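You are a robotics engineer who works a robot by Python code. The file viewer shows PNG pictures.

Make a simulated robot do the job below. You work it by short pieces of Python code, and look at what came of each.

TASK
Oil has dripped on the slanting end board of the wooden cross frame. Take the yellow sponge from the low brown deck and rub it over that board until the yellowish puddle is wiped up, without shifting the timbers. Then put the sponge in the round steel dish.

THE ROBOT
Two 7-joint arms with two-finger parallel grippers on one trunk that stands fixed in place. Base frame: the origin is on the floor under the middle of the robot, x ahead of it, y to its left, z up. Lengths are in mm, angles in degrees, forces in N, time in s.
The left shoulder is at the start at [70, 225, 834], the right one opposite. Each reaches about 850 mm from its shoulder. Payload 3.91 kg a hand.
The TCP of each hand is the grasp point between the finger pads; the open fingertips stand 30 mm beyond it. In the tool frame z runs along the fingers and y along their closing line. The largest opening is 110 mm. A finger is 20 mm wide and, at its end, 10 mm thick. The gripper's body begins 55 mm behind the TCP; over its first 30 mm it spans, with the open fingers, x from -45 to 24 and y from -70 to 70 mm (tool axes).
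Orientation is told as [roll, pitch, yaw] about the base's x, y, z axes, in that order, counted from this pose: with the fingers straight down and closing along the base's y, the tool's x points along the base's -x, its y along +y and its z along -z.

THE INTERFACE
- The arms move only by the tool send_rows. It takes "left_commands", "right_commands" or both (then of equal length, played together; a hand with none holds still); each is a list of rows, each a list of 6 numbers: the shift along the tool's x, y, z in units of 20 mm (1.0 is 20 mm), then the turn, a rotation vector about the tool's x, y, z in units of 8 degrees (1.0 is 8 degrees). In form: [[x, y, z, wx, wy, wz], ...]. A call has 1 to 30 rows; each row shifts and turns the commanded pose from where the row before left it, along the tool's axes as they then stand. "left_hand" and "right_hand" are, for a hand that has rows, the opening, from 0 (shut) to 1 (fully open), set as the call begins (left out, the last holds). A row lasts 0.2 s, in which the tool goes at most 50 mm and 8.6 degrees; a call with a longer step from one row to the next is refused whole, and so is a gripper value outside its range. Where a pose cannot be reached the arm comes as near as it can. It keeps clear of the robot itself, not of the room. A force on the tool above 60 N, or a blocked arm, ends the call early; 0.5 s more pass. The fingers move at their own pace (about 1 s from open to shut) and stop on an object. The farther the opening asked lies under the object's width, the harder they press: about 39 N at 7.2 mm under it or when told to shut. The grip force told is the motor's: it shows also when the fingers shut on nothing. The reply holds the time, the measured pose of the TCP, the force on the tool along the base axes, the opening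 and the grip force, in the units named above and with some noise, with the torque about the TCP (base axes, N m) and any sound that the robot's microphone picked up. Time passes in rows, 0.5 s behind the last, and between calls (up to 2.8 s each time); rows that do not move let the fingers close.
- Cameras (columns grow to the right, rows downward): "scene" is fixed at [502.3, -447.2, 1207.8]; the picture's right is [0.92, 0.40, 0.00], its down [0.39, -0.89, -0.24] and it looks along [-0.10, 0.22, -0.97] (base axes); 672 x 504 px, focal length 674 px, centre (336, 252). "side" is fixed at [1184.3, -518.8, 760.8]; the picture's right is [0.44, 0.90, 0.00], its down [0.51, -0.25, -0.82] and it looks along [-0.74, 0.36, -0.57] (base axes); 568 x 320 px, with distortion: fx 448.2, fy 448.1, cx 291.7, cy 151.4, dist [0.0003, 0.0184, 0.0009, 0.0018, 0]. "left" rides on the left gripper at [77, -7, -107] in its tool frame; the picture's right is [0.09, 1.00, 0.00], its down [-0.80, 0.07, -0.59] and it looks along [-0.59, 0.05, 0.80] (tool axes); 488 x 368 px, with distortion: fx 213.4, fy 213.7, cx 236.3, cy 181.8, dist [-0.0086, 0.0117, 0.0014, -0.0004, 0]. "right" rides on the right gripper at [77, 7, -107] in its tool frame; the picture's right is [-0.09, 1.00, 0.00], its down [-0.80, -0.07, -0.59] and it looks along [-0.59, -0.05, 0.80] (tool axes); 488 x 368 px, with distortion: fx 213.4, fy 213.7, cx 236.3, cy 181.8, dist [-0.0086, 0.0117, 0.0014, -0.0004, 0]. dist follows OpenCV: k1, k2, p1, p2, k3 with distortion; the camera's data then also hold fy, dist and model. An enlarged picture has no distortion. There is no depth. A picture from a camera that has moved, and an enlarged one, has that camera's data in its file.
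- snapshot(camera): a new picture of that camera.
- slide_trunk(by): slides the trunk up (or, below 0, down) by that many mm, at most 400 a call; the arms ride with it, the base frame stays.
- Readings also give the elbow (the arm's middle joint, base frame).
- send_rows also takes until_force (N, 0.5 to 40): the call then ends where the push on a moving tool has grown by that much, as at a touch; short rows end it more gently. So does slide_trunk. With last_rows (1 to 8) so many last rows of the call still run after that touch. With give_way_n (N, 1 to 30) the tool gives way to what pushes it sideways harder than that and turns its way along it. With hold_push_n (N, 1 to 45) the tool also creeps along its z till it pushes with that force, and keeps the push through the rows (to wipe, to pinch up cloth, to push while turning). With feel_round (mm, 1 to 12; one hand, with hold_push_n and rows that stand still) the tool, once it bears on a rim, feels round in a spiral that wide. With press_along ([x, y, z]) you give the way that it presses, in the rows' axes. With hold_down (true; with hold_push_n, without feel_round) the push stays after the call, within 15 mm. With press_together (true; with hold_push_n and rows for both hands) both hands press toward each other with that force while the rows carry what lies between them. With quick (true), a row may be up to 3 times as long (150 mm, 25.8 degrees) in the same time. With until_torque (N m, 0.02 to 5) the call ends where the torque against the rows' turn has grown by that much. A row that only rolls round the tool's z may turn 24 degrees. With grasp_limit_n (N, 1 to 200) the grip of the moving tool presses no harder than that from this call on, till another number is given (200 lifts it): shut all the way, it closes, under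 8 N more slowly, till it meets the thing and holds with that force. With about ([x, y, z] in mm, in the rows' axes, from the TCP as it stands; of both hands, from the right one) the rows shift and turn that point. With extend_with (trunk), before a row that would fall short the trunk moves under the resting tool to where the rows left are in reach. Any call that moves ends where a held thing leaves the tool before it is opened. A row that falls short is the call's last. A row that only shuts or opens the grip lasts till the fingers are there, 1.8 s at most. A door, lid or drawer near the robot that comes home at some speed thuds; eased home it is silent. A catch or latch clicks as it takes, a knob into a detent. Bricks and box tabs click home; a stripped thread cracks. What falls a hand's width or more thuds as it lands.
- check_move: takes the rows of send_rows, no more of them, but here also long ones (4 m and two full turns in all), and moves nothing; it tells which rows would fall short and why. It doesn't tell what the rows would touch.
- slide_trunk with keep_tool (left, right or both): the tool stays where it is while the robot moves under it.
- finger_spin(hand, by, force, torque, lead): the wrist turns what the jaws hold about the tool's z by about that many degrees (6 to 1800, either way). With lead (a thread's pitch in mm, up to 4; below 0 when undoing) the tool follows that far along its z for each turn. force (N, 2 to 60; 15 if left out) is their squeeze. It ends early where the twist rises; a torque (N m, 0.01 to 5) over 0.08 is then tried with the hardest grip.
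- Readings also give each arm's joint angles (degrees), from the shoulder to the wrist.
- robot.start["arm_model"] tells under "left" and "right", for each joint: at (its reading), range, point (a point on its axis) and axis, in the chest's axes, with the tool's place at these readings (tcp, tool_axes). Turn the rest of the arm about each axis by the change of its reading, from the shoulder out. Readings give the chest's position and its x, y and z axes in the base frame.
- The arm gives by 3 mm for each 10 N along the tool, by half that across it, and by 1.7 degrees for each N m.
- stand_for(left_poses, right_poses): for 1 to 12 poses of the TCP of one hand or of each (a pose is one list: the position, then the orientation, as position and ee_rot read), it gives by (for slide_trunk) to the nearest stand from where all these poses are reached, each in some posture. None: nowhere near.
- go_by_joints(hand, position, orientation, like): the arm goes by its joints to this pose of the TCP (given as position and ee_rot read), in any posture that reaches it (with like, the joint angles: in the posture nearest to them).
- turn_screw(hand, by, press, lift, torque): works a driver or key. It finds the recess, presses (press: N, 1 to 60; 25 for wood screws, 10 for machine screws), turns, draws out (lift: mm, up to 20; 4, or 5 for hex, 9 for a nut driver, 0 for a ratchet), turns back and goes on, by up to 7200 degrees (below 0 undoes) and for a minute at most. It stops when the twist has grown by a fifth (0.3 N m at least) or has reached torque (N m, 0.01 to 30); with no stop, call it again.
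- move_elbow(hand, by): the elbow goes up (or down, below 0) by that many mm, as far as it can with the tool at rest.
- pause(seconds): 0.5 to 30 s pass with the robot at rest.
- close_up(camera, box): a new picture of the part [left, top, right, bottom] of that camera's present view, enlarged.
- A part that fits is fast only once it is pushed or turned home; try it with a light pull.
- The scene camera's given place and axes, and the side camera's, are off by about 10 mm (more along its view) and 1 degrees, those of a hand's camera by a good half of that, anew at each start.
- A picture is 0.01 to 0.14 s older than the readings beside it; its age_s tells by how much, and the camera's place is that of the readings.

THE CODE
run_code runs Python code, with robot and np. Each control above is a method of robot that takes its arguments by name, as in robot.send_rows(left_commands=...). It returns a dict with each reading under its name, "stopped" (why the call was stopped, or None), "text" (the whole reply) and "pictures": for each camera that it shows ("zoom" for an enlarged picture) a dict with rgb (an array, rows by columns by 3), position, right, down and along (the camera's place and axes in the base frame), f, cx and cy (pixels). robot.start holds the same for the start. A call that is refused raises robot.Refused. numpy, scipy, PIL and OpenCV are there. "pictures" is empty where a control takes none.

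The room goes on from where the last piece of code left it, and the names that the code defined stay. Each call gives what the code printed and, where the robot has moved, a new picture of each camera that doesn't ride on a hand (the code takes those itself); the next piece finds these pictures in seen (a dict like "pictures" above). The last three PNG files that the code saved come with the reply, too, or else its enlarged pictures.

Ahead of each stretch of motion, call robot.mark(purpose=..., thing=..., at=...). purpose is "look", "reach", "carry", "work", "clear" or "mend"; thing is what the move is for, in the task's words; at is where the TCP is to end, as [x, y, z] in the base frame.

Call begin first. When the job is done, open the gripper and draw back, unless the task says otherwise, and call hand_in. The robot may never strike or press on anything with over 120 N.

Request:
begin()

```text
The code runs in /workdir/runs/start0.
clock: 0.0
left_position: [441.1, 319.2, 336.0]
left_ee_rot: [0.1, 0.1, 0.0]
left_force: [-0.3, -0.3, 0.1]
left_moment: [-0.01, 0.01, -0.03]
left_width: 110.0
left_grip_force: 0.0
left_joint angles: [0.4, 0.0, 15.4, 91.5, -4.9, -91.8, -10.5]
left_elbow: [91.4, 229.4, 530.4]
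right_position: [288.2, -337.2, 413.3]
right_ee_rot: [0.0, 0.0, 0.2]
right_force: [0.8, 0.3, -1.1]
right_moment: [-0.02, 0.03, 0.0]
right_width: 110.0
right_grip_force: 0.1
right_joint angles: [-18.3, 64.8, -3.1, 121.0, -83.1, -32.2, 115.5]
right_elbow: [49.9, -497.3, 707.4]
trunk travel left (down, up): [-329.0, 611.0]
chest position: [1.3, -0.7, 833.5]
chest axes: [[1.0, 0.0004, -0.0024], [-0.0004, 1.0, 0.0009], [0.0024, -0.0009, 1.0]]
at 0 s; pictures: scene, side
```

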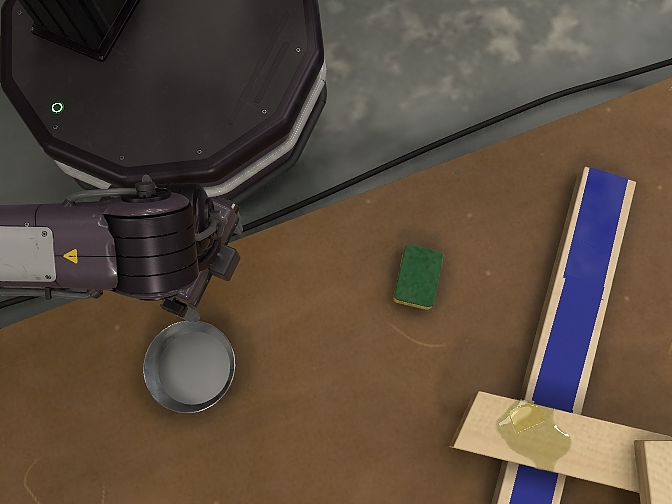

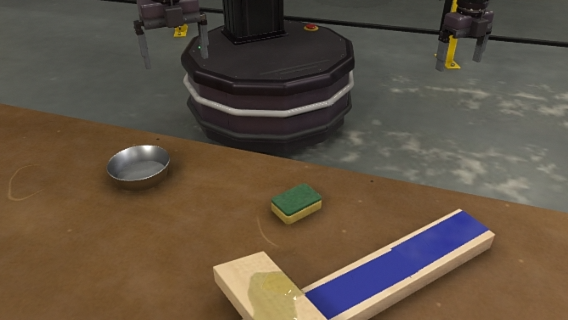

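```python
from PIL import Image
import json
print(robot.start.keys())
for k,v in robot.start['pictures'].items():
    print(k,{a:b for a,b in v.items() if a!='rgb'})
P={}
for c in ['left','right']:
    r=robot.snapshot(camera=c)
    P[c]=r['pictures'][c]
    print({a:b for a,b in P[c].items() if a!='rgb'})
    Image.fromarray(P[c]['rgb']).resize((976,736),Image.LANCZOS).save(c+'.png')
print(robot.start['arm_model'])
```

```text
dict_keys(['stopped', 'text', 'clock', 'left_position', 'left_ee_rot', 'left_force', 'left_moment', 'left_width', 'left_grip_force', 'left_joint angles', 'left_elbow', 'right_position', 'right_ee_rot', 'right_force', 'right_moment', 'right_width', 'right_grip_force', 'right_joint angles', 'right_elbow', 'trunk travel left (down, up)', 'chest position', 'chest axes', 'pictures', 'arm_model'])
scene {'position': array([ 502.3, -447.2, 1207.8]), 'right': array([0.9177, 0.3974, 0.    ]), 'down': array([ 0.3855, -0.8903, -0.2425]), 'along': array([-0.0964,  0.2225, -0.9702]), 'f': 674.4, 'cx': 336.0, 'cy': 252.0, 'age_s': 0.076}
right {'position': array([ 210.5, -329.3,  517.9]), 'right': array([ 0.0867,  0.9962, -0.0033]), 'down': array([ 0.8023, -0.0678,  0.593 ]), 'along': array([ 0.5906, -0.0541, -0.8052]), 'f': 213.4, 'cx': 236.3, 'cy': 181.8, 'fy': 213.7, 'dist': array([-0.0086,  0.0117,  0.0014, -0.0004,  0.    ]), 'model': 'radial', 'age_s': 0.076}
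left {'position': array([362.9, 311.4, 442.2]), 'right': array([-8.770e-02,  9.962e-01,  7.000e-04]), 'down': array([0.8003, 0.07  , 0.5955]), 'along': array([ 0.5932,  0.0527, -0.8034]), 'f': 213.4, 'cx': 236.3, 'cy': 181.8, 'fy': 213.7, 'dist': array([-0.0086,  0.0117,  0.0014, -0.0004,  0.    ]), 'model': 'radial', 'age_s': 0.07}
side {'position': array([1184.3, -518.8,  760.8]), 'right': array([0.4421, 0.897 , 0.    ]), 'down': array([ 0.5089, -0.2508, -0.8234]), 'along': array([-0.7386,  0.364 , -0.5674]), 'f': 448.2, 'cx': 291.7, 'cy': 151.4, 'fy': 448.1, 'dist': array([0.0003, 0.0184, 0.0009, 0.0018, 0.    ]), 'model': 'radial', 'age_s': 0.09}
{'position': array([362.9, 311.4, 442.2]), 'right': array([-8.770e-02,  9.962e-01,  7.000e-04]), 'down': array([0.8003, 0.07  , 0.5955]), 'along': array([ 0.5932,  0.0527, -0.8034]), 'f': 213.4, 'cx': 236.3, 'cy': 181.8, 'fy': 213.7, 'dist': array([-0.0086,  0.0117,  0.0014, -0.0004,  0.    ]), 'model': 'radial', 'age_s': 0.07}
{'position': array([ 210.5, -329.3,  517.9]), 'right': array([ 0.0867,  0.9962, -0.0033]), 'down': array([ 0.8023, -0.0678,  0.593 ]), 'along': array([ 0.5906, -0.0541, -0.8052]), 'f': 213.4, 'cx': 236.3, 'cy': 181.8, 'fy': 213.7, 'dist': array([-0.0086,  0.0117,  0.0014, -0.0004,  0.    ]), 'model': 'radial', 'age_s': 0.076}
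{'left': {'at': [0.37, -0.02, 15.42, 91.53, -4.89, -91.81, -10.52], 'range': [[-66.0, 170.0], [-23.0, 147.0], [-147.0, 147.0], [2.0, 144.0], [-84.0, 84.0], [-115.0, 115.0], [-172.0, 172.0]], 'point': [[68.0, 155.7, 0.2], [68.0, 225.7, 0.2], [68.8, 225.6, -89.8], [89.9, 230.7, -299.7], [365.2, 306.5, -309.7], [438.9, 320.2, -307.1], [439.1, 320.2, -362.1]], 'axis': [[0.0, -1.0, 0.0009], [1.0, 0.0, 0.0088], [-0.0088, 0.0013, 1.0], [0.2659, -0.964, 0.0036], [-0.0346, -0.0059, 0.9994], [0.1827, -0.9832, 0.0006], [-0.0035, -0.0001, 1.0]], 'slides': [False, False, False, False, False, False, False], 'tcp': [439.5, 320.3, -497.1], 'tool_axes': [[-1.0, -0.0002, -0.0035], [-0.0002, 1.0, 0.0001], [0.0035, 0.0001, -1.0]]}, 'right': {'at': [-18.28, 64.83, -3.11, 121.02, -83.13, -32.22, 115.54], 'range': [[-66.0, 170.0], [-23.0, 147.0], [-147.0, 147.0], [2.0, 144.0], [-84.0, 84.0], [-115.0, 115.0], [-172.0, 172.0]], 'point': [[68.0, -154.3, 0.5], [68.0, -224.3, 0.5], [56.1, -305.8, -35.8], [46.9, -495.4, -127.6], [301.8, -372.2, -166.3], [284.8, -336.3, -229.9], [285.0, -336.4, -284.9]], 'axis': [[0.0, -1.0, 0.0009], [-0.9503, 0.0003, 0.3113], [-0.1324, -0.9054, -0.4033], [0.333, -0.4239, 0.8423], [0.3676, -0.7642, -0.53], [0.9019, 0.4319, 0.0027], [0.0041, -0.0023, -1.0]], 'slides': [False, False, False, False, False, False, False], 'tcp': [285.5, -336.7, -419.9], 'tool_axes': [[-1.0, -0.0009, -0.0041], [-0.0009, 1.0, -0.0023], [0.0041, -0.0023, -1.0]]}}
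at 0 s; pictures: left.png, right.png
```

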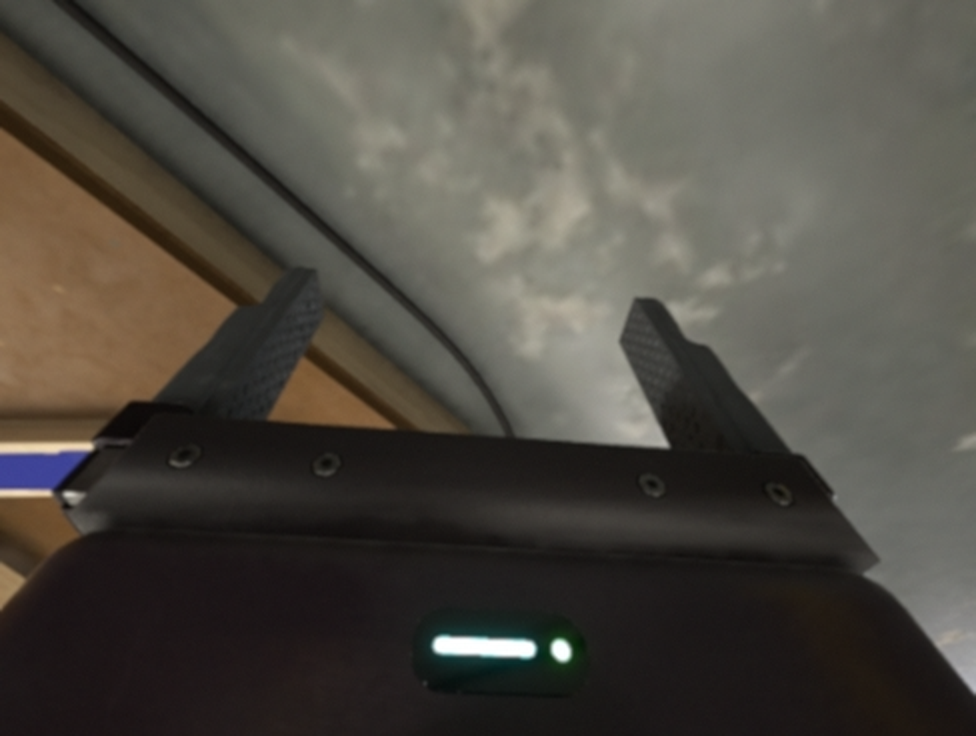

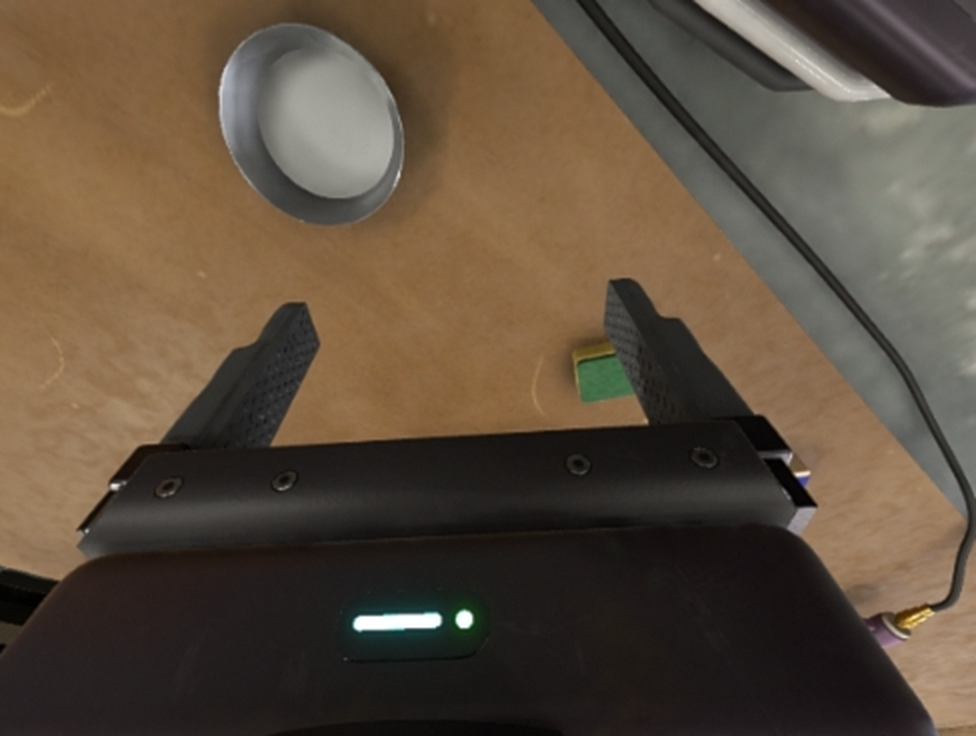

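```python
Z={}
def zoom(name,cam,box):
    r=robot.close_up(camera=cam,box=box)
    p=r['pictures']['zoom']; Z[name]=p
    Image.fromarray(p['rgb']).save(name+'.png')
    print(name,p['rgb'].shape,{a:b for a,b in p.items() if a!='rgb'})
    return p
zoom('sc_board','scene',[432,324,672,504])
zoom('si_board','side',[190,220,368,320])
zoom('sc_sp','scene',[360,232,480,322])
```

```text
sc_board (504, 672, 3) {'position': array([ 502.3, -447.2, 1207.8]), 'right': array([0.9177, 0.3974, 0.    ]), 'down': array([ 0.3855, -0.8903, -0.2425]), 'along': array([-0.0964,  0.2225, -0.9702]), 'f': 1888.4, 'cx': -268.8, 'cy': -201.6, 'age_s': 0.076}
si_board (319, 568, 3) {'position': array([1184.3, -518.8,  760.8]), 'right': array([0.4421, 0.897 , 0.    ]), 'down': array([ 0.5089, -0.2508, -0.8234]), 'along': array([-0.7386,  0.364 , -0.5674]), 'f': 1430.5, 'cx': 324.7, 'cy': -218.8, 'age_s': 0.09}
sc_sp (504, 672, 3) {'position': array([ 502.3, -447.2, 1207.8]), 'right': array([0.9177, 0.3974, 0.    ]), 'down': array([ 0.3855, -0.8903, -0.2425]), 'along': array([-0.0964,  0.2225, -0.9702]), 'f': 3776.7, 'cx': -134.4, 'cy': 112.0, 'age_s': 0.076}
at 0 s; pictures: sc_board.png, si_board.png, sc_sp.png
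```

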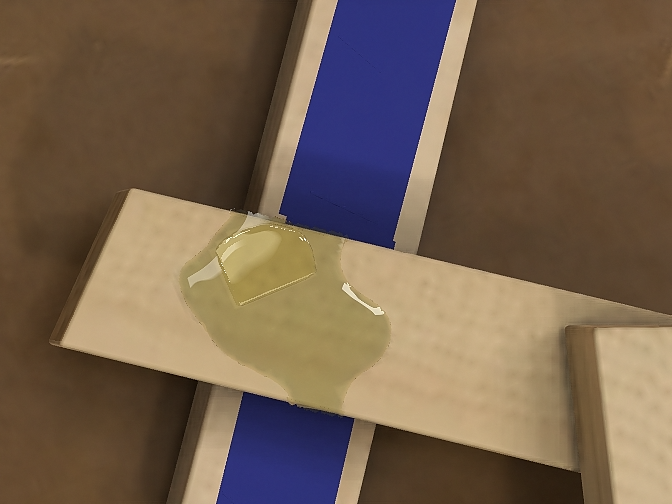

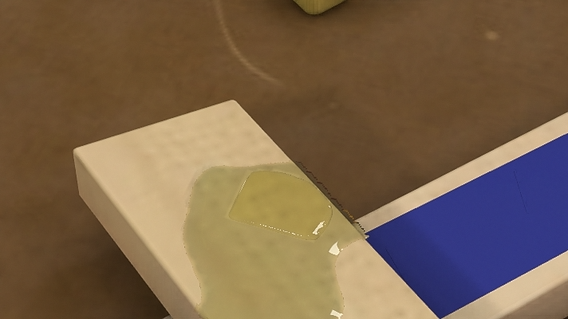

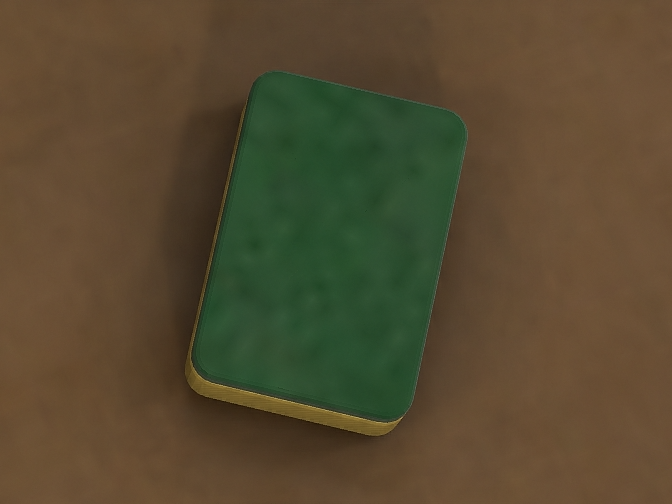

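```python
zoom('si_sp','side',[248,176,344,230])
zoom('si_dish','side',[92,138,188,192])
zoom('sc_dish','scene',[120,314,260,419])
```

```text
si_sp (319, 568, 3) {'position': array([1184.3, -518.8,  760.8]), 'right': array([0.4421, 0.897 , 0.    ]), 'down': array([ 0.5089, -0.2508, -0.8234]), 'along': array([-0.7386,  0.364 , -0.5674]), 'f': 2646.8, 'cx': 258.8, 'cy': -145.4, 'age_s': 0.09}
si_dish (319, 568, 3) {'position': array([1184.3, -518.8,  760.8]), 'right': array([0.4421, 0.897 , 0.    ]), 'down': array([ 0.5089, -0.2508, -0.8234]), 'along': array([-0.7386,  0.364 , -0.5674]), 'f': 2642.6, 'cx': 1179.7, 'cy': 79.4, 'age_s': 0.09}
sc_dish (504, 672, 3) {'position': array([ 502.3, -447.2, 1207.8]), 'right': array([0.9177, 0.3974, 0.    ]), 'down': array([ 0.3855, -0.8903, -0.2425]), 'along': array([-0.0964,  0.2225, -0.9702]), 'f': 3237.2, 'cx': 1036.8, 'cy': -297.6, 'age_s': 0.076}
at 0 s; pictures: si_sp.png, si_dish.png, sc_dish.png
```

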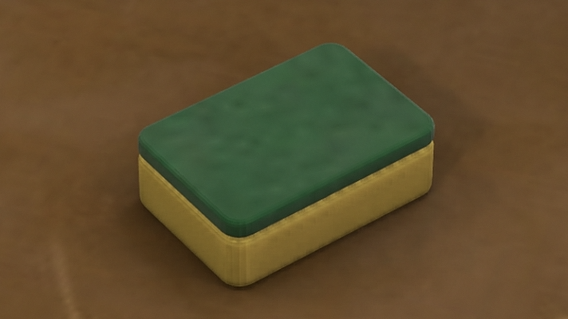

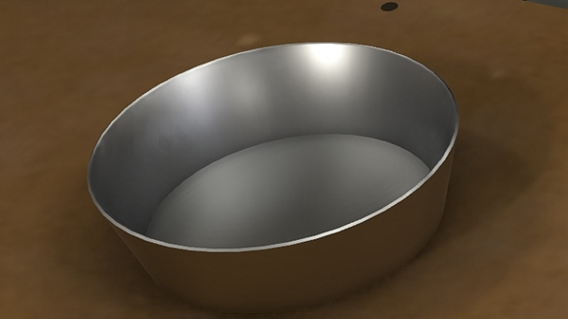

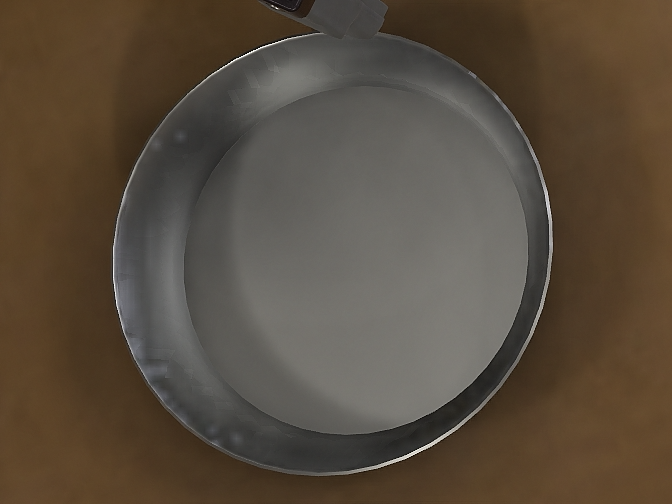

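```python
import cv2
from scipy.spatial.transform import Rotation as Rot
def ray(p,u,v):
    fx=p['f'];fy=p.get('fy',fx)
    if 'dist' in p:
        K=np.array([[fx,0,p['cx']],[0,fy,p['cy']],[0,0,1.]])
        x,y=cv2.undistortPoints(np.array([[[u,v]]],float),K,np.array(p['dist'],float))[0,0]
    else: x,y=(u-p['cx'])/fx,(v-p['cy'])/fy
    d=np.array(p['along'])+x*np.array(p['right'])+y*np.array(p['down'])
    return np.array(p['position'],float),d/np.linalg.norm(d)
def tri(*obs):
    A=np.zeros((3,3));b=np.zeros(3);rs=[ray(*o) for o in obs]
    for o,d in rs:
        M=np.eye(3)-np.outer(d,d);A+=M;b+=M@o
    X=np.linalg.solve(A,b)
    return X.round(1),[round(float(np.linalg.norm(np.cross(X-o,d))),1) for o,d in rs]
def onz(p,u,v,z):
    o,d=ray(p,u,v);return (o+d*(z-o[2])/d[2]).round(1)
def proj(p,X):
    q=np.array(X,float)-p['position'];z=q@p['along'];x=q@p['right']/z;y=q@p['down']/z
    if 'dist' in p:
        k1,k2,p1,p2,k3=p['dist'];r2=x*x+y*y;s=1+k1*r2+k2*r2*r2+k3*r2**3
        x,y=x*s+2*p1*x*y+p2*(r2+2*x*x),y*s+p1*(r2+2*y*y)+2*p2*x*y
    return np.array([p['cx']+p['f']*x,p['cy']+p.get('fy',p['f'])*y])
S=robot.start['pictures']
# sponge top corners (sharp extrapolated)
print('sponge')
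sc=[(256,65),(473,115),(408,428),(187,375)]
si=[(330,37),(442,120),(238,229),(132,131)]
for a,b in zip(sc,si): print(tri((Z['sc_sp'],*a),(Z['si_sp'],*b)))
print('board')
print(tri((Z['sc_board'],131,188),(Z['si_board'],235,99)))
print(tri((Z['sc_board'],61,345),(Z['si_board'],74,150)))
print('oil inner')
print(tri((Z['sc_board'],240,305),(Z['si_board'],227,217)))
print(tri((Z['sc_board'],316,271),(Z['si_board'],316,240)))
print(tri((Z['sc_board'],216,250),(Z['si_board'],249,171)))
print('blue end')
print(tri((S['scene'],585,167),(S['side'],459,209)))
print(tri((S['scene'],636,182),(S['side'],495,234)))
print('dish')
print(tri((Z['sc_dish'],332,254),(Z['si_dish'],273,143),(S['right'],156,62)))
for a,b in [((390,323),(258,223)),((448,346),(278,246))]:
    print('deck',tri((S['scene'],*a),(S['side'],*b)))
zoom('sc_all','scene',[420,150,672,504])
zoom('si_all','side',[200,150,510,320])
```

```text
sponge
(array([ 494.6, -146.2,  138.5]), [2.6, 2.6])
(array([ 558.4, -135. ,  141.6]), [1.7, 1.7])
(array([ 575.2, -226.3,  139.2]), [0.3, 0.3])
(array([ 511.4, -237.4,  138.6]), [0.6, 0.6])
board
(array([ 680.6, -324. ,  182.2]), [0.4, 0.4])
(array([ 675.4, -413.3,  181.5]), [0.1, 0.1])
oil inner
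(array([ 753.1, -358.7,  185.8]), [1.1, 1.1])
(array([ 784.2, -325.8,  185.2]), [0.4, 0.4])
(array([ 732. , -337.5,  186.1]), [1.2, 1.2])
blue end
(array([719.7,  93.3, 146.3]), [3.3, 3.3])
(array([805.2, 100.7, 148.9]), [2.9, 2.9])
dish
(array([ 251. , -463.8,  133.1]), [6.2, 3.3, 4.8])
deck (array([ 521.6, -269.7,   89.9]), [2.8, 2.8])
deck (array([ 621.5, -269.6,  113.8]), [1.6, 1.6])
sc_all (504, 672, 3) {'position': array([ 502.3, -447.2, 1207.8]), 'right': array([0.9177, 0.3974, 0.    ]), 'down': array([ 0.3855, -0.8903, -0.2425]), 'along': array([-0.0964,  0.2225, -0.9702]), 'f': 960.2, 'cx': 193.6, 'cy': 145.2, 'age_s': 0.076}
si_all (319, 568, 3) {'position': array([1184.3, -518.8,  760.8]), 'right': array([0.4421, 0.897 , 0.    ]), 'down': array([ 0.5089, -0.2508, -0.8234]), 'along': array([-0.7386,  0.364 , -0.5674]), 'f': 823.1, 'cx': 168.5, 'cy': 7.4, 'age_s': 0.09}
at 0 s; pictures: sc_all.png, si_all.png
```

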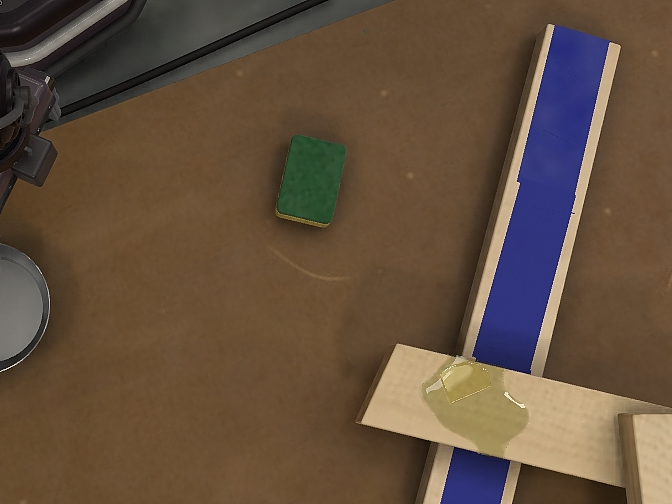

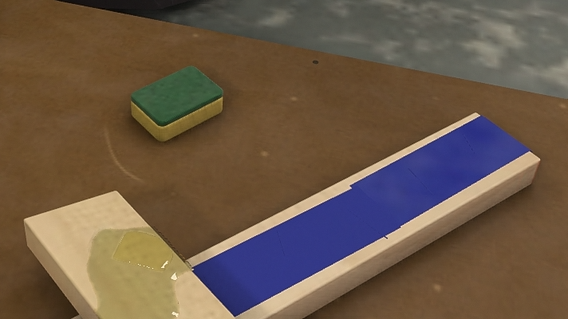

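```python
zoom('a','scene',[440,380,552,464])
zoom('b','scene',[560,410,672,494])
zoom('c','side',[205,245,338,320])
```

```text
a (504, 672, 3) {'position': array([ 502.3, -447.2, 1207.8]), 'right': array([0.9177, 0.3974, 0.    ]), 'down': array([ 0.3855, -0.8903, -0.2425]), 'along': array([-0.0964,  0.2225, -0.9702]), 'f': 4046.5, 'cx': -624.0, 'cy': -768.0, 'age_s': 0.076}
b (504, 672, 3) {'position': array([ 502.3, -447.2, 1207.8]), 'right': array([0.9177, 0.3974, 0.    ]), 'down': array([ 0.3855, -0.8903, -0.2425]), 'along': array([-0.0964,  0.2225, -0.9702]), 'f': 4046.5, 'cx': -1344.0, 'cy': -948.0, 'age_s': 0.076}
c (319, 568, 3) {'position': array([1184.3, -518.8,  760.8]), 'right': array([0.4421, 0.897 , 0.    ]), 'down': array([ 0.5089, -0.2508, -0.8234]), 'along': array([-0.7386,  0.364 , -0.5674]), 'f': 1909.4, 'cx': 370.3, 'cy': -398.7, 'age_s': 0.09}
at 0 s; pictures: a.png, b.png, c.png
```

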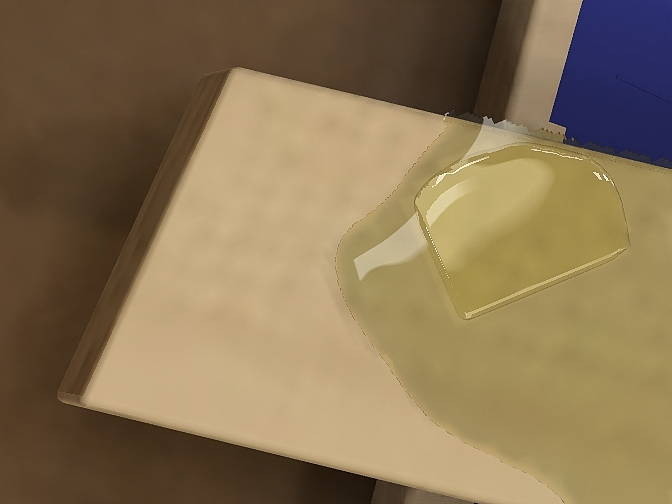

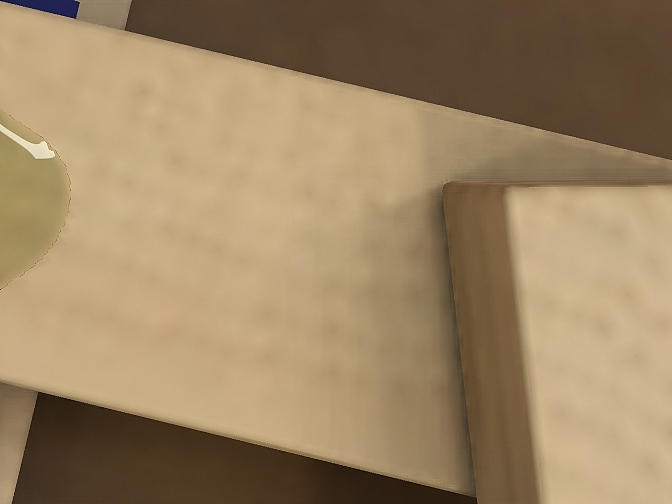

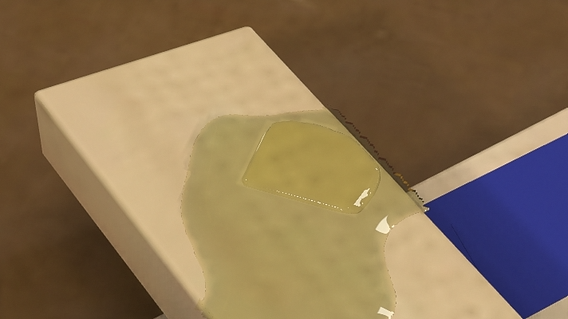

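```python
def plane(p,a,b):
    o,d1=ray(p,*a);_,d2=ray(p,*b);n=np.cross(d1,d2);n/=np.linalg.norm(n);return n,n@o
def line(pl1,pl2,xs):
    for x in xs:
        A=np.array([pl1[0],pl2[0],[1,0,0]]);print(np.linalg.solve(A,[pl1[1],pl2[1],x]).round(1))
def toS(p,u,v,cam='scene'):
    o,d=ray(p,u,v);return proj(S[cam],o+d*1000)
e1=plane(S['scene'],toS(Z['a'],235,67),toS(Z['b'],672,159))
e2=plane(S['scene'],toS(Z['a'],82,405),toS(Z['b'],472,495))
f1=plane(Z['si_board'],(235,99),(441,318))
f2=plane(Z['c'],(35,94),(208,318))
line(e1,f1,[680,760,840,920]);line(e2,f2,[676,760,840,920])
for z in (182,):
  for n,q in [('a',(235,67)),('b',(672,159)),('a',(82,405)),('b',(472,495)),('b',(443,184)),('b',(476,500))]: print(n,q,onz(Z[n],*q,z))
print('upper top',onz(Z['b'],507,188,220),onz(Z['b'],541,500,220))
def ortho(p,z,x0,x1,y0,y1,s=3):
    xs=np.arange(x0,x1,1/s);ys=np.arange(y1,y0,-1/s)
    X,Y=np.meshgrid(xs,ys);Q=np.stack([X,Y,np.full_like(X,z)],-1)
    uv=proj(p,Q)
    im=cv2.remap(np.ascontiguousarray(p['rgb']),uv[0].astype('f4'),uv[1].astype('f4'),cv2.INTER_CUBIC)
    for x in range(int(np.ceil(x0/20)*20),int(x1),20):
        cv2.line(im,(int((x-x0)*s),0),(int((x-x0)*s),8),(255,255,255),1);cv2.putText(im,str(x),(int((x-x0)*s)-12,20),0,0.4,(255,255,255))
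        for y in range(int(np.ceil(y0/20)*20),int(y1),20): cv2.circle(im,(int((x-x0)*s),int((y1-y)*s)),1,(255,0,0),-1)
    for y in range(int(np.ceil(y0/20)*20),int(y1),20):
        cv2.putText(im,str(y),(0,int((y1-y)*s)+4),0,0.4,(255,255,255))
    return im
Image.fromarray(ortho(Z['sc_board'],183,650,990,-470,-280)).save('o1.png')
Image.fromarray(ortho(Z['si_board'],183,650,990,-470,-280)).save('o2.png')
Image.fromarray(np.hstack([ortho(Z['sc_sp'],139,470,600,-260,-110),ortho(Z['si_sp'],139,470,600,-260,-110),ortho(P['right'],139,470,600,-260,-110)])).save('o3.png')
```

```text
[ 680.  -323.4  180. ]
[ 760.  -309.1  182.2]
[ 840.  -294.8  184.3]
[ 920.  -280.4  186.5]
[ 676.  -413.8  182.7]
[ 760.  -398.8  184.4]
[ 840.  -384.5  186.1]
[ 920.  -370.2  187.7]
a (235, 67) [ 681.2 -323.4  182. ]
b (672, 159) [ 963.7 -272.1  182. ]
a (82, 405) [ 675.3 -413.9  182. ]
b (472, 495) [ 942.  -366.3  182. ]
b (443, 184) [ 914.1 -300.   182. ]
b (476, 500) [ 943.2 -367.   182. ]
upper top [ 912.9 -300.4  220. ] [ 940.6 -364.   220. ]
at 0 s; pictures: o1.png, o2.png, o3.png
```

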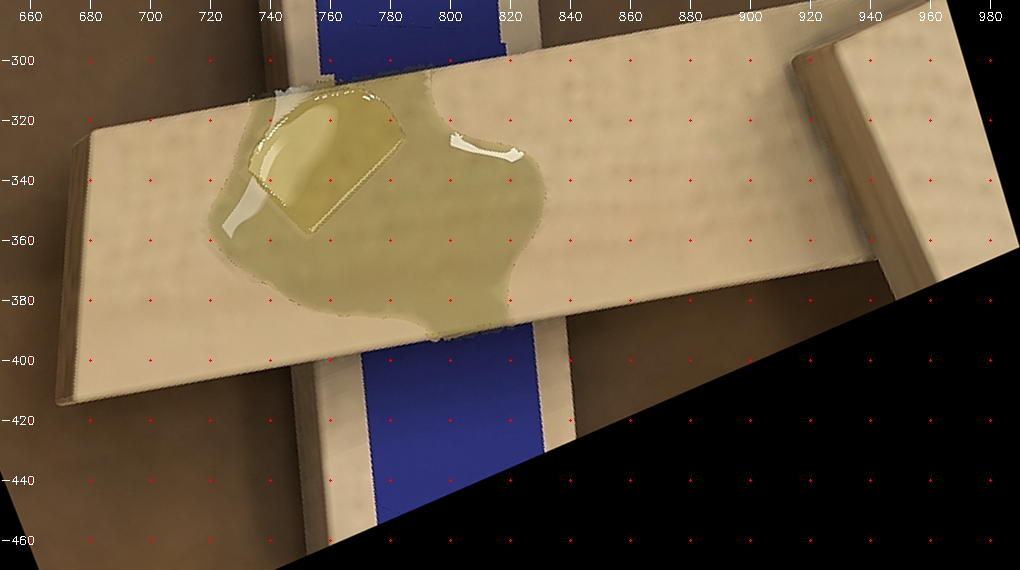

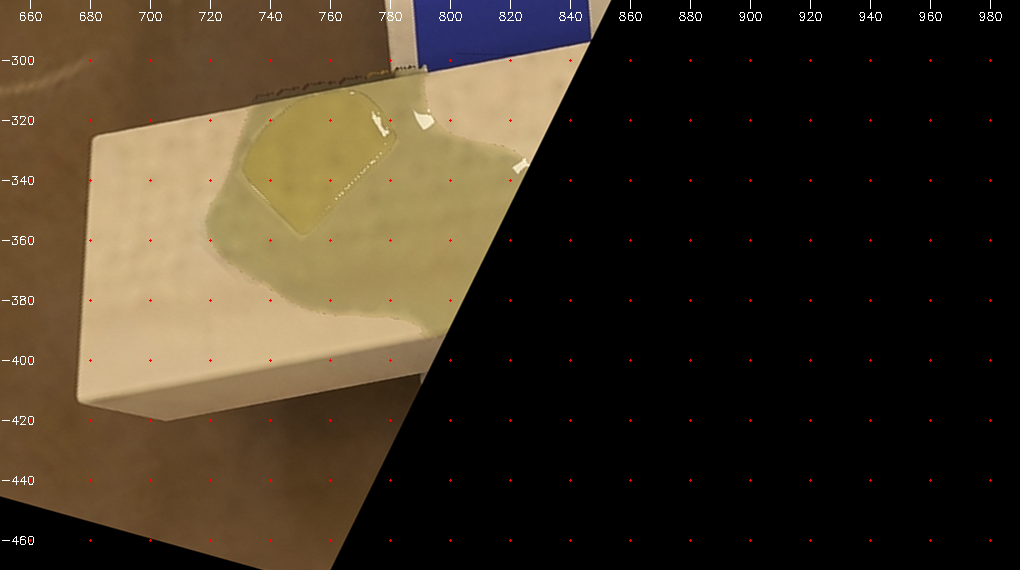

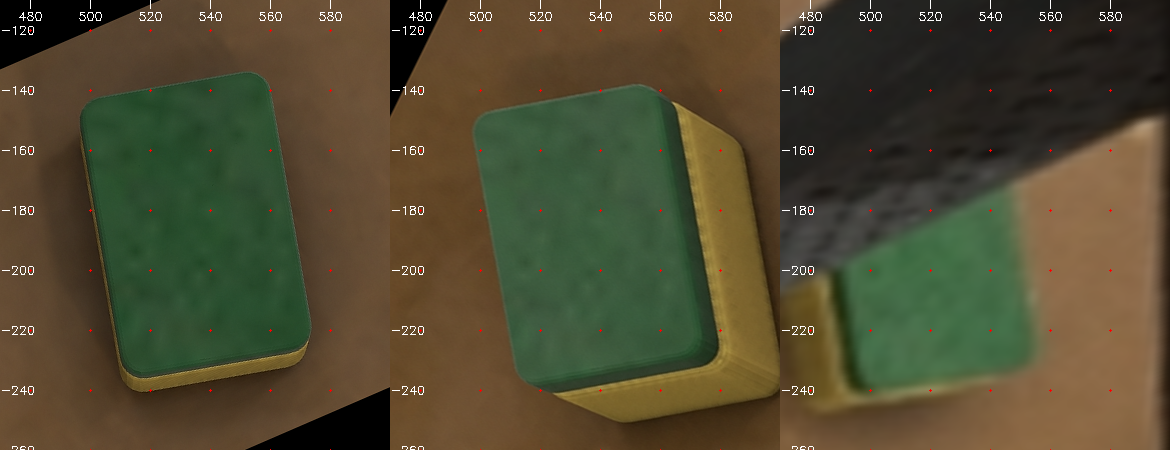

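```python
for t in (20,30,35,40,45,50):
  for o in ([0,-t,10],[0,t,190]):
    s,c=np.sin(np.radians(t)),np.cos(np.radians(t))
    r=robot.stand_for(right_poses=[[815-20*s,-362,200+20*c]+o,[700-20*s,-345,200+20*c]+o])
    print(t,o,r['text'])
zoom('fr','side',[120,10,226,70+10])
zoom('fl','side',[410,20,516,80])
zoom('fs','scene',[140,190,300,330])
```

```text
20 [0, -20, 10] by: None
20 [0, 20, 190] by: None
30 [0, -30, 10] by: None
30 [0, 30, 190] by: None
35 [0, -35, 10] by: None
35 [0, 35, 190] by: None
40 [0, -40, 10] by: None
40 [0, 40, 190] by: None
45 [0, -45, 10] by: None
45 [0, 45, 190] by: None
50 [0, -50, 10] by: None
50 [0, 50, 190] by: None
fr (319, 568, 3) {'position': array([1184.3, -518.8,  760.8]), 'right': array([0.4421, 0.897 , 0.    ]), 'down': array([ 0.5089, -0.2508, -0.8234]), 'along': array([-0.7386,  0.364 , -0.5674]), 'f': 2038.7, 'cx': 824.9, 'cy': 644.2, 'age_s': 0.09}
fl (319, 568, 3) {'position': array([1184.3, -518.8,  760.8]), 'right': array([0.4421, 0.897 , 0.    ]), 'down': array([ 0.5089, -0.2508, -0.8234]), 'along': array([-0.7386,  0.364 , -0.5674]), 'f': 2381.4, 'cx': -623.4, 'cy': 698.0, 'age_s': 0.09}
fs (504, 672, 3) {'position': array([ 502.3, -447.2, 1207.8]), 'right': array([0.9177, 0.3974, 0.    ]), 'down': array([ 0.3855, -0.8903, -0.2425]), 'along': array([-0.0964,  0.2225, -0.9702]), 'f': 2427.9, 'cx': 753.6, 'cy': 223.2, 'age_s': 0.076}
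at 0 s; pictures: scene, side, fr.png, fl.png, fs.png
```

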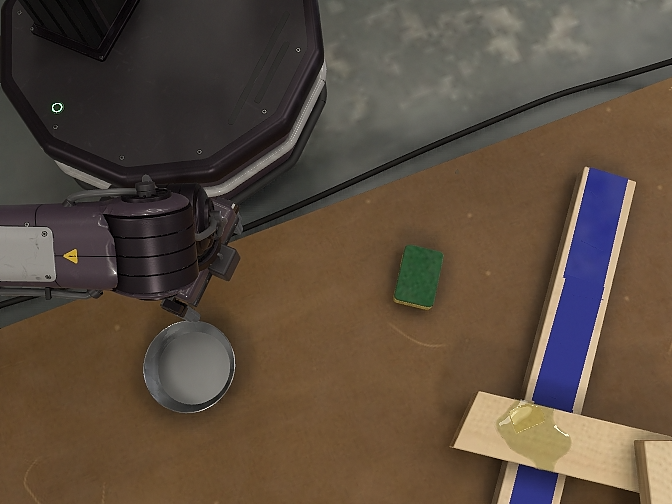

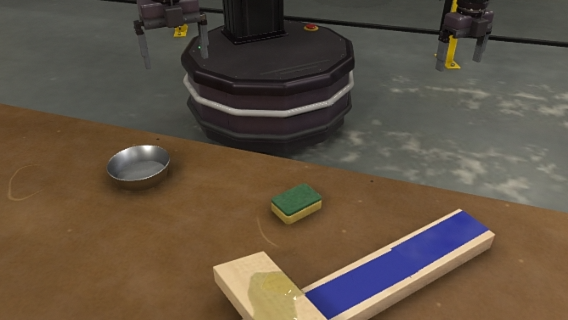

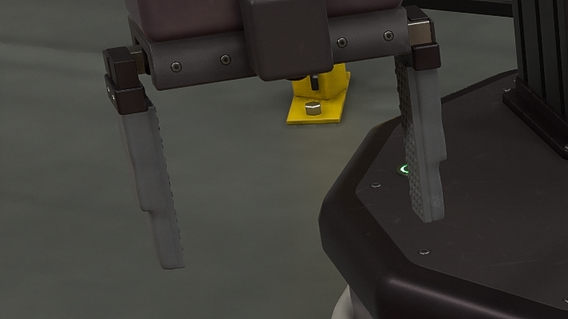

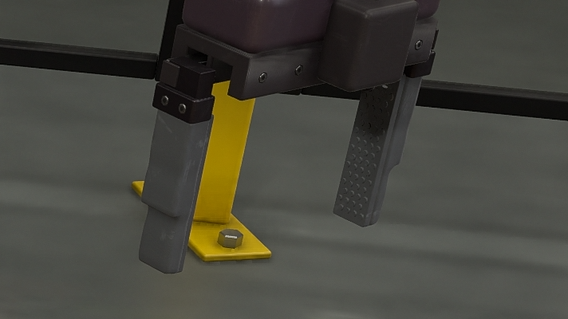

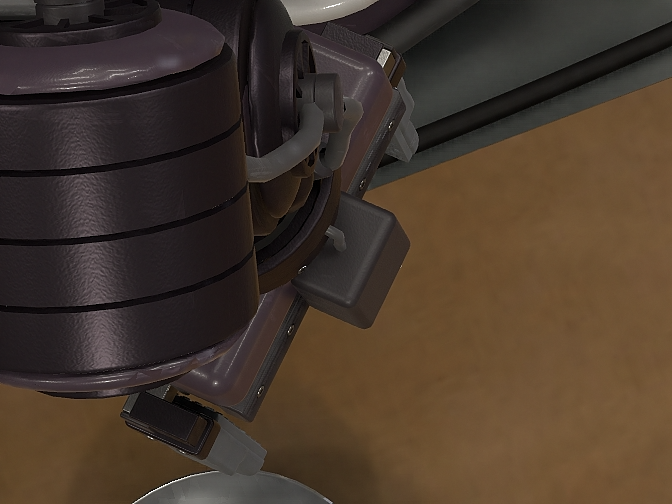

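```python
import time
t0=time.time()
for t in (0,30,45,60):
  for x in (550,650,700,750,790):
    r=robot.stand_for(right_poses=[[x,-350,215,0,-t,10]])
    print(t,x,r['text'].replace('\n',' '),round(time.time()-t0,1))
```

```text
0 550 by: -300.0 0.1
0 650 by: -300.0 0.2
0 700 by: None 0.3
0 750 by: None 0.5
0 790 by: None 0.6
30 550 by: -200.0 0.7
30 650 by: -300.0 0.8
30 700 by: -300.0 0.9
30 750 by: -300.0 1.0
30 790 by: None 1.1
45 550 by: -200.0 1.3
45 650 by: -300.0 1.4
45 700 by: -300.0 1.5
45 750 by: -300.0 1.6
45 790 by: None 1.7
60 550 by: -200.0 1.8
60 650 by: -300.0 1.9
60 700 by: -300.0 2.1
60 750 by: -300.0 2.2
60 790 by: -300.0 2.3
at 0 s; pictures: scene, side
```

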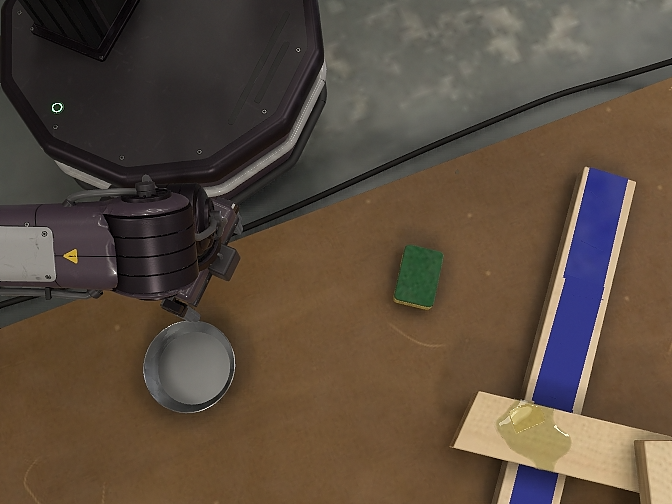

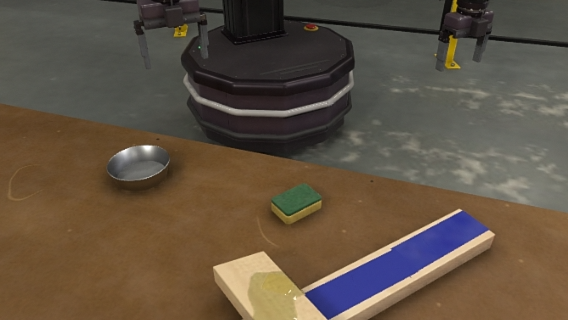

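```python
R0=np.diag([-1.,1,-1])
def RM(o): return Rot.from_euler('xyz',o,degrees=True).as_matrix()@R0
def EU(R): return Rot.from_matrix(R@R0).as_euler('xyz',degrees=True)
def rows_from(poses,p,R):
    rows=[];p=np.array(p,float)
    for q,Q in poses:
        q=np.array(q,float)
        rows.append(list(R.T@(q-p)/20)+list(np.degrees(Rot.from_matrix(R.T@Q).as_rotvec())/8));p,R=q,Q
    return [[float(x) for x in r] for r in rows]
def seg(p,R,q,Q,n,ease=False):
    rv=Rot.from_matrix(R.T@Q).as_rotvec();out=[]
    for i in range(1,n+1):
        s=i/n
        if ease: s=s*s*(3-2*s)
        out.append((np.array(p)*(1-s)+np.array(q)*s,R@Rot.from_rotvec(rv*s).as_matrix()))
    return out
p0=np.array(robot.start['right_position']);Q0=RM(robot.start['right_ee_rot'])
U=np.array([np.cos(np.radians(10.2)),np.sin(np.radians(10.2)),0]);V=np.array([-U[1],U[0],0])
for t in (35,45,55):
    Q=RM([0,-t,10]);a=np.array([700,-380,215+325.])
    poses=seg(p0,Q0,a,Q,12)+seg(a,Q,a+U*180,Q,18)
    r=robot.check_move(right_commands=rows_from(poses,p0,Q0))
    print(t,r['text'])
print(r.keys())
```

```text
35 right hand would fall short: row 24, 25, 26, 27, 28, 29, 30 (row 24: the arm is stretched; short by 11.0 mm and 0.0 degrees; no clear posture reaches the last pose from here; with extend_with the robot looks for a place from which the rows are in reach)
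45 right hand would fall short: row 25, 26, 27, 28, 29, 30 (row 25: the arm is stretched; short by 6.0 mm and 0.0 degrees; no clear posture reaches the last pose from here; with extend_with the robot looks for a place from which the rows are in reach)
55 right hand would fall short: row 26, 27, 28, 29, 30 (row 26: the arm is stretched; short by 8.0 mm and 0.0 degrees; no clear posture reaches the last pose from here; with extend_with the robot looks for a place from which the rows are in reach)
dict_keys(['stopped', 'text', 'right hand would fall short', 'pictures'])
at 0 s; pictures: scene, side
```

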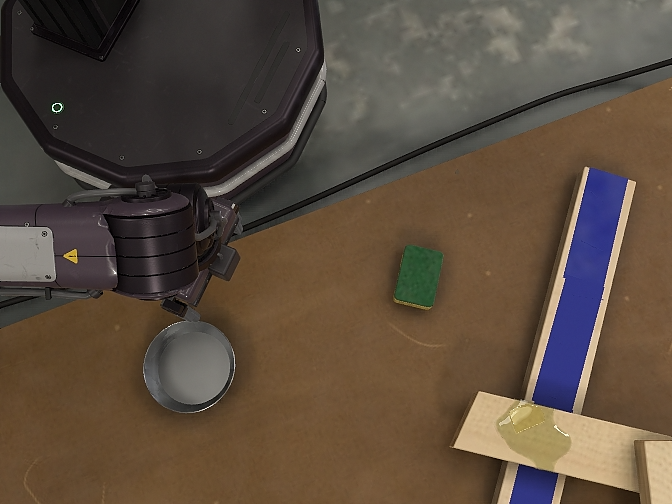

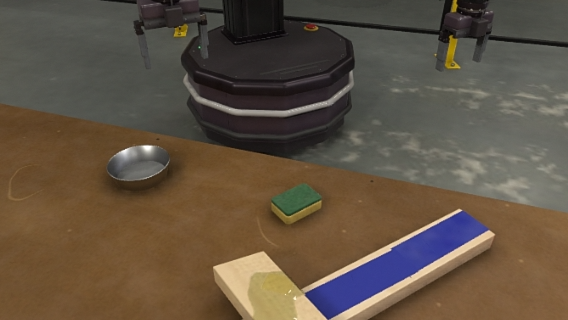

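```python
from scipy.optimize import least_squares
known=[('side',Z['fr'],(173,268),(298.2,-397.2,383.3)),('side',Z['fr'],(437,220),(298.2,-277.2,383.3)),
('side',Z['fl'],(173,273),(451.1,259.2,306)),('side',Z['fl'],(371,225),(451.1,379.2,306)),
('scene',Z['fs'],(263,459),(298.2,-397.2,383.3)),('scene',Z['fs'],(413,151),(298.2,-277.2,383.3))]
for c,p,uv,X in known: print(c,uv,proj(p,X).round(1))
for s in (-1,1):
    for yy in (55,65): print('hand',2*proj(P['right'],p0+Q0@[10,s*yy,30]).round(1),2*proj(P['right'],p0+Q0@[-10,s*yy,30]).round(1))
zoom('r1','right',[270,125,370,215])
zoom('r2','right',[85,0,245,120])
zoom('r3','right',[100,135,200,210])
```

```text
side (173, 268) [193.7 263.2]
side (437, 220) [451.9 216.5]
side (173, 273) [198.5 271.8]
side (371, 225) [394.2 224.7]
scene (263, 459) [264.3 447.5]
scene (413, 151) [414.5 138. ]
hand [314.4 304.4] [330.4 350.6]
hand [287.2 306.6] [305.  352.4]
hand [628.  279.2] [621.4 329. ]
hand [657.8 277. ] [648.8 327. ]
r1 (372, 488, 3) {'position': array([ 210.5, -329.3,  517.9]), 'right': array([ 0.0867,  0.9962, -0.0033]), 'down': array([ 0.8023, -0.0678,  0.593 ]), 'along': array([ 0.5906, -0.0541, -0.8052]), 'f': 881.9, 'cx': -102.8, 'cy': 235.4, 'age_s': 0.076}
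r2 (372, 488, 3) {'position': array([ 210.5, -329.3,  517.9]), 'right': array([ 0.0867,  0.9962, -0.0033]), 'down': array([ 0.8023, -0.0678,  0.593 ]), 'along': array([ 0.5906, -0.0541, -0.8052]), 'f': 650.1, 'cx': 461.2, 'cy': 557.8, 'age_s': 0.076}
r3 (372, 488, 3) {'position': array([ 210.5, -329.3,  517.9]), 'right': array([ 0.0867,  0.9962, -0.0033]), 'down': array([ 0.8023, -0.0678,  0.593 ]), 'along': array([ 0.5906, -0.0541, -0.8052]), 'f': 1040.0, 'cx': 664.7, 'cy': 231.9, 'age_s': 0.076}
at 0 s; pictures: r1.png, r2.png, r3.png
```

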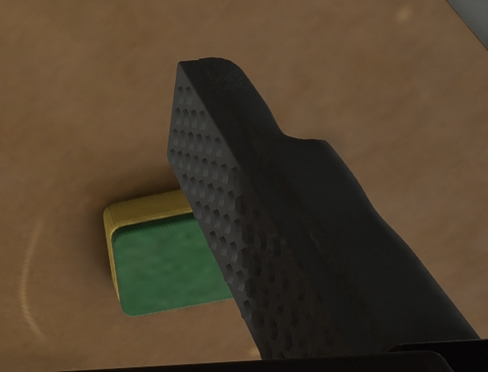

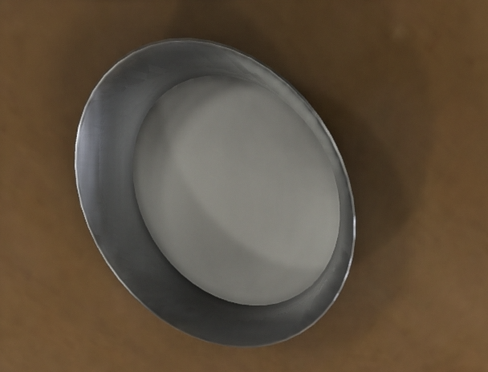

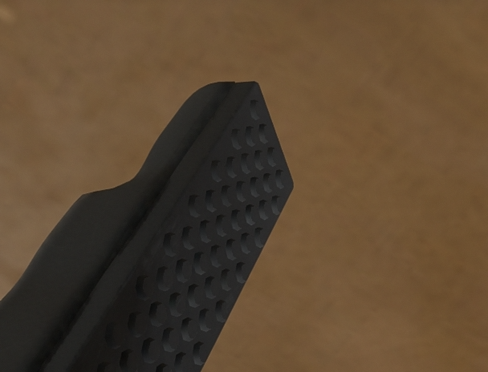

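```python
def adj(p,d):
    B=np.array([p['right'],p['down'],p['along']]).T
    q=dict(p);q['position']=p['position']+B@d[:3]
    B2=B@Rot.from_rotvec(np.radians(d[3:6])).as_matrix()
    q['right'],q['down'],q['along']=B2.T;return q
CI={'scene':0,'side':6,'right':12}
def perr(c,p,uv,X,x):
    f0={'scene':674.4,'side':448.2,'right':213.4}[c]
    return (proj(adj(p,x[CI[c]:CI[c]+6]),X)-uv)*f0/p['f']
known+=[('right',Z['r1'],(179,61),p0+Q0@[10,55,30]),('right',Z['r1'],(167,160),p0+Q0@[-10,55,30]),
('right',Z['r3'],(257,81),p0+Q0@[10,-55,30]),('right',Z['r3'],(294,187),p0+Q0@[-10,-55,30])]
rim=[('scene',Z['sc_dish'],[(113,265),(552,225),(330,475),(300,36),(170,112),(490,92),(165,405),(490,398)]),
('side',Z['si_dish'],[(87,180),(459,120),(325,42),(220,251),(160,85),(400,198),(420,64),(130,233)]),
('right',Z['r2'],[(75,160),(356,222),(180,38),(252,347),(300,95),(130,290),(325,312),(105,75)])]
bot=[('scene',Z['sc_dish'],[(184,262),(528,255),(355,85),(355,435)]),('side',Z['si_dish'],[(330,134),(200,172),(420,160)]),('right',Z['r2'],[(133,172),(213,75),(258,305)])]
spobs=[('scene',Z['sc_sp'],i,a) for i,a in enumerate(sc)]+[('side',Z['si_sp'],i,a) for i,a in enumerate(si)]+[('right',Z['r1'],3,(111,232)),('right',Z['r1'],2,(122,318))]
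extra=[]
def res(x):
    r=[]
    for c,(sp,sa) in {'scene':(7,.7),'side':(7,.7),'right':(3.5,.4)}.items():
        d=x[CI[c]:CI[c]+6];r+=list(d[:3]/[sp,sp,sp*1.5])+list(d[3:]/sa)
    for c,p,uv,X in known: r+=list(perr(c,p,uv,X,x)/.7)
    dx,dy,dz,dr,bz,br=x[18:24]
    for L,z,rad in ((rim,dz,dr),(bot,bz,br)):
      for c,p,l in L:
        q=adj(p,x[CI[c]:CI[c]+6])
        for uv in l:
            o,d=ray(q,*uv);X=o+d*(z-o[2])/d[2];r.append((np.hypot(X[0]-dx,X[1]-dy)-rad)/1.)
    sx,sy,sz,sa,sw,sl=x[24:30];u=np.array([np.cos(np.radians(sa)),np.sin(np.radians(sa)),0]);v=np.array([-u[1],u[0],0])
    C=[np.array([sx,sy,sz])+a*u*sw/2+b*v*sl/2 for a,b in ((-1,1),(1,1),(1,-1),(-1,-1))]
    for c,p,i,uv in spobs: r+=list(perr(c,p,uv,C[i],x)/.8)
    ax,ay,az,ba,bw,bu=x[30:36];u=np.array([np.cos(np.radians(ba)),np.sin(np.radians(ba)),0]);v=np.array([-u[1],u[0],0])
    A=np.array([ax,ay,az]);B=A-v*bw+u*bu
    for c,p,uv,X in (('scene',Z['a'],(234,66),A),('scene',Z['a'],(81,405),B),('side',Z['c'],(250,26),A),('side',Z['c'],(34,93),B)): r+=list(perr(c,p,uv,X,x)/.5)
    for c,p,uv,X in (('scene',Z['b'],(672,159),A),('scene',Z['b'],(472,493),B),('side',Z['c'],(523,318),A),('side',Z['c'],(208,318),B)):
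        o,d=ray(adj(p,x[CI[c]:CI[c]+6]),*uv);r.append((o+d*(az-o[2])/d[2]-X)@v/.8)
    for k,(a,b) in enumerate((((548,24),(477,112)),((620,44),(541,158)))):
        X=np.array([x[36+2*k],x[37+2*k],x[40]]);r+=list(perr('scene',Z['sc_all'],a,X,x)/.7)+list(perr('side',Z['si_all'],b,X,x)/.7)
    for f in extra: r+=list(f(x))
    return np.array(r)
x0=np.r_[np.zeros(18),251,-464,140,70,108,57,535,-186,139,10,65,94,681,-324,182,10,89,-20,720,93,805,100,146]
def solve():
    global X_
    s=least_squares(res,x0);X_=s.x;sd=np.sqrt(np.diag(np.linalg.inv(s.jac.T@s.jac)))
    np.set_printoptions(suppress=True,linewidth=150,precision=2)
    for n,a,b in (('scene',0,6),('side',6,12),('right',12,18),('dish',18,24),('sponge',24,30),('board',30,36),('blue',36,41)): print(n,s.x[a:b],sd[a:b])
    print(np.sqrt(np.mean(s.fun**2)),abs(s.fun).max())
solve()
def cal(p,c): return adj(p,X_[CI[c]:CI[c]+6])
# sponge height from the side picture
q=cal(Z['si_sp'],'side');T=onz(q,238,226,X_[26])
for h in (24,27,30,33): print(h,proj(q,T-[0,0,h]))
```

```text
scene [ 0.64  0.65  5.89  0.35 -0.09 -0.13] [3.57 3.6  2.89 0.22 0.22 0.2 ]
side [ 3.24  0.54 -1.88  0.06  0.28  0.22] [3.82 4.04 2.39 0.22 0.19 0.13]
right [ 4.02  0.45 -5.43 -0.38  0.42 -0.27] [0.76 0.81 0.71 0.27 0.22 0.19]
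dish [ 256.52 -456.42  140.76   71.11  102.21   57.9 ] [1.22 1.   1.73 0.33 2.04 0.48]
sponge [ 531.12 -177.48  132.28   10.15   64.88   94.43] [1.26 1.42 1.86 0.57 1.07 1.15]
board [ 677.59 -316.55  175.52   10.37   88.17  -21.92] [1.54 1.55 2.06 0.24 0.64 0.89]
blue [717.79 107.2  802.97 116.43 136.91] [1.82 3.02 1.8  3.28 2.69]
0.4414036519714021 1.1471442179264315
24 [238.38 276.59]
27 [238.42 282.8 ]
30 [238.46 288.99]
33 [238.5  295.16]
at 0 s; pictures: none, as the robot has not moved
```

```python
T=40
QG=RM([0,-T,100.2]);QW=RM([0,-T,10.3])
zz=np.array([0,0,1.])
G=np.array([531.1,-177.5,139.5])-16*V
A1=G-40*V;A1[2]=413
print(A1)
first=seg(p0,Q0,A1,QG,20,True)
print(np.abs([np.linalg.norm(r[3:])*8 for r in rows_from(first,p0,Q0)]).max())
print(robot.check_move(right_commands=rows_from(first,p0,Q0))['text'])
o=325*zz
W0=np.array([690,-350,230.]);W1=np.array([790,-355,213.]);D=np.array([241,-459,220.])
poses=seg(p0,Q0,A1,QG,6)+seg(A1,QG,G+o,QG,2)+seg(G+o,QG,W0+o,QW,6)+seg(W0+o,QW,W1+o,QW,3)+seg(W1+o,QW,D+o,QW,8)+seg(D+o,QW,D+o-80*zz,QW,2)
print(robot.check_move(right_commands=rows_from(poses,p0,Q0))['text'])
q=cal(S['scene'],'scene');print('deck edge',onz(q,240,237,101),onz(q,672,80,101),onz(q,0,329,101))
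```

```text
[ 541.02 -232.61  413.  ]
7.899796155464287
every row is in reach
every row is in reach
deck edge [ 229.  -228.9  101. ] [815.9 347.3 101. ] [ -63.8 -527.3  101. ]
at 0 s; pictures: scene, side
```

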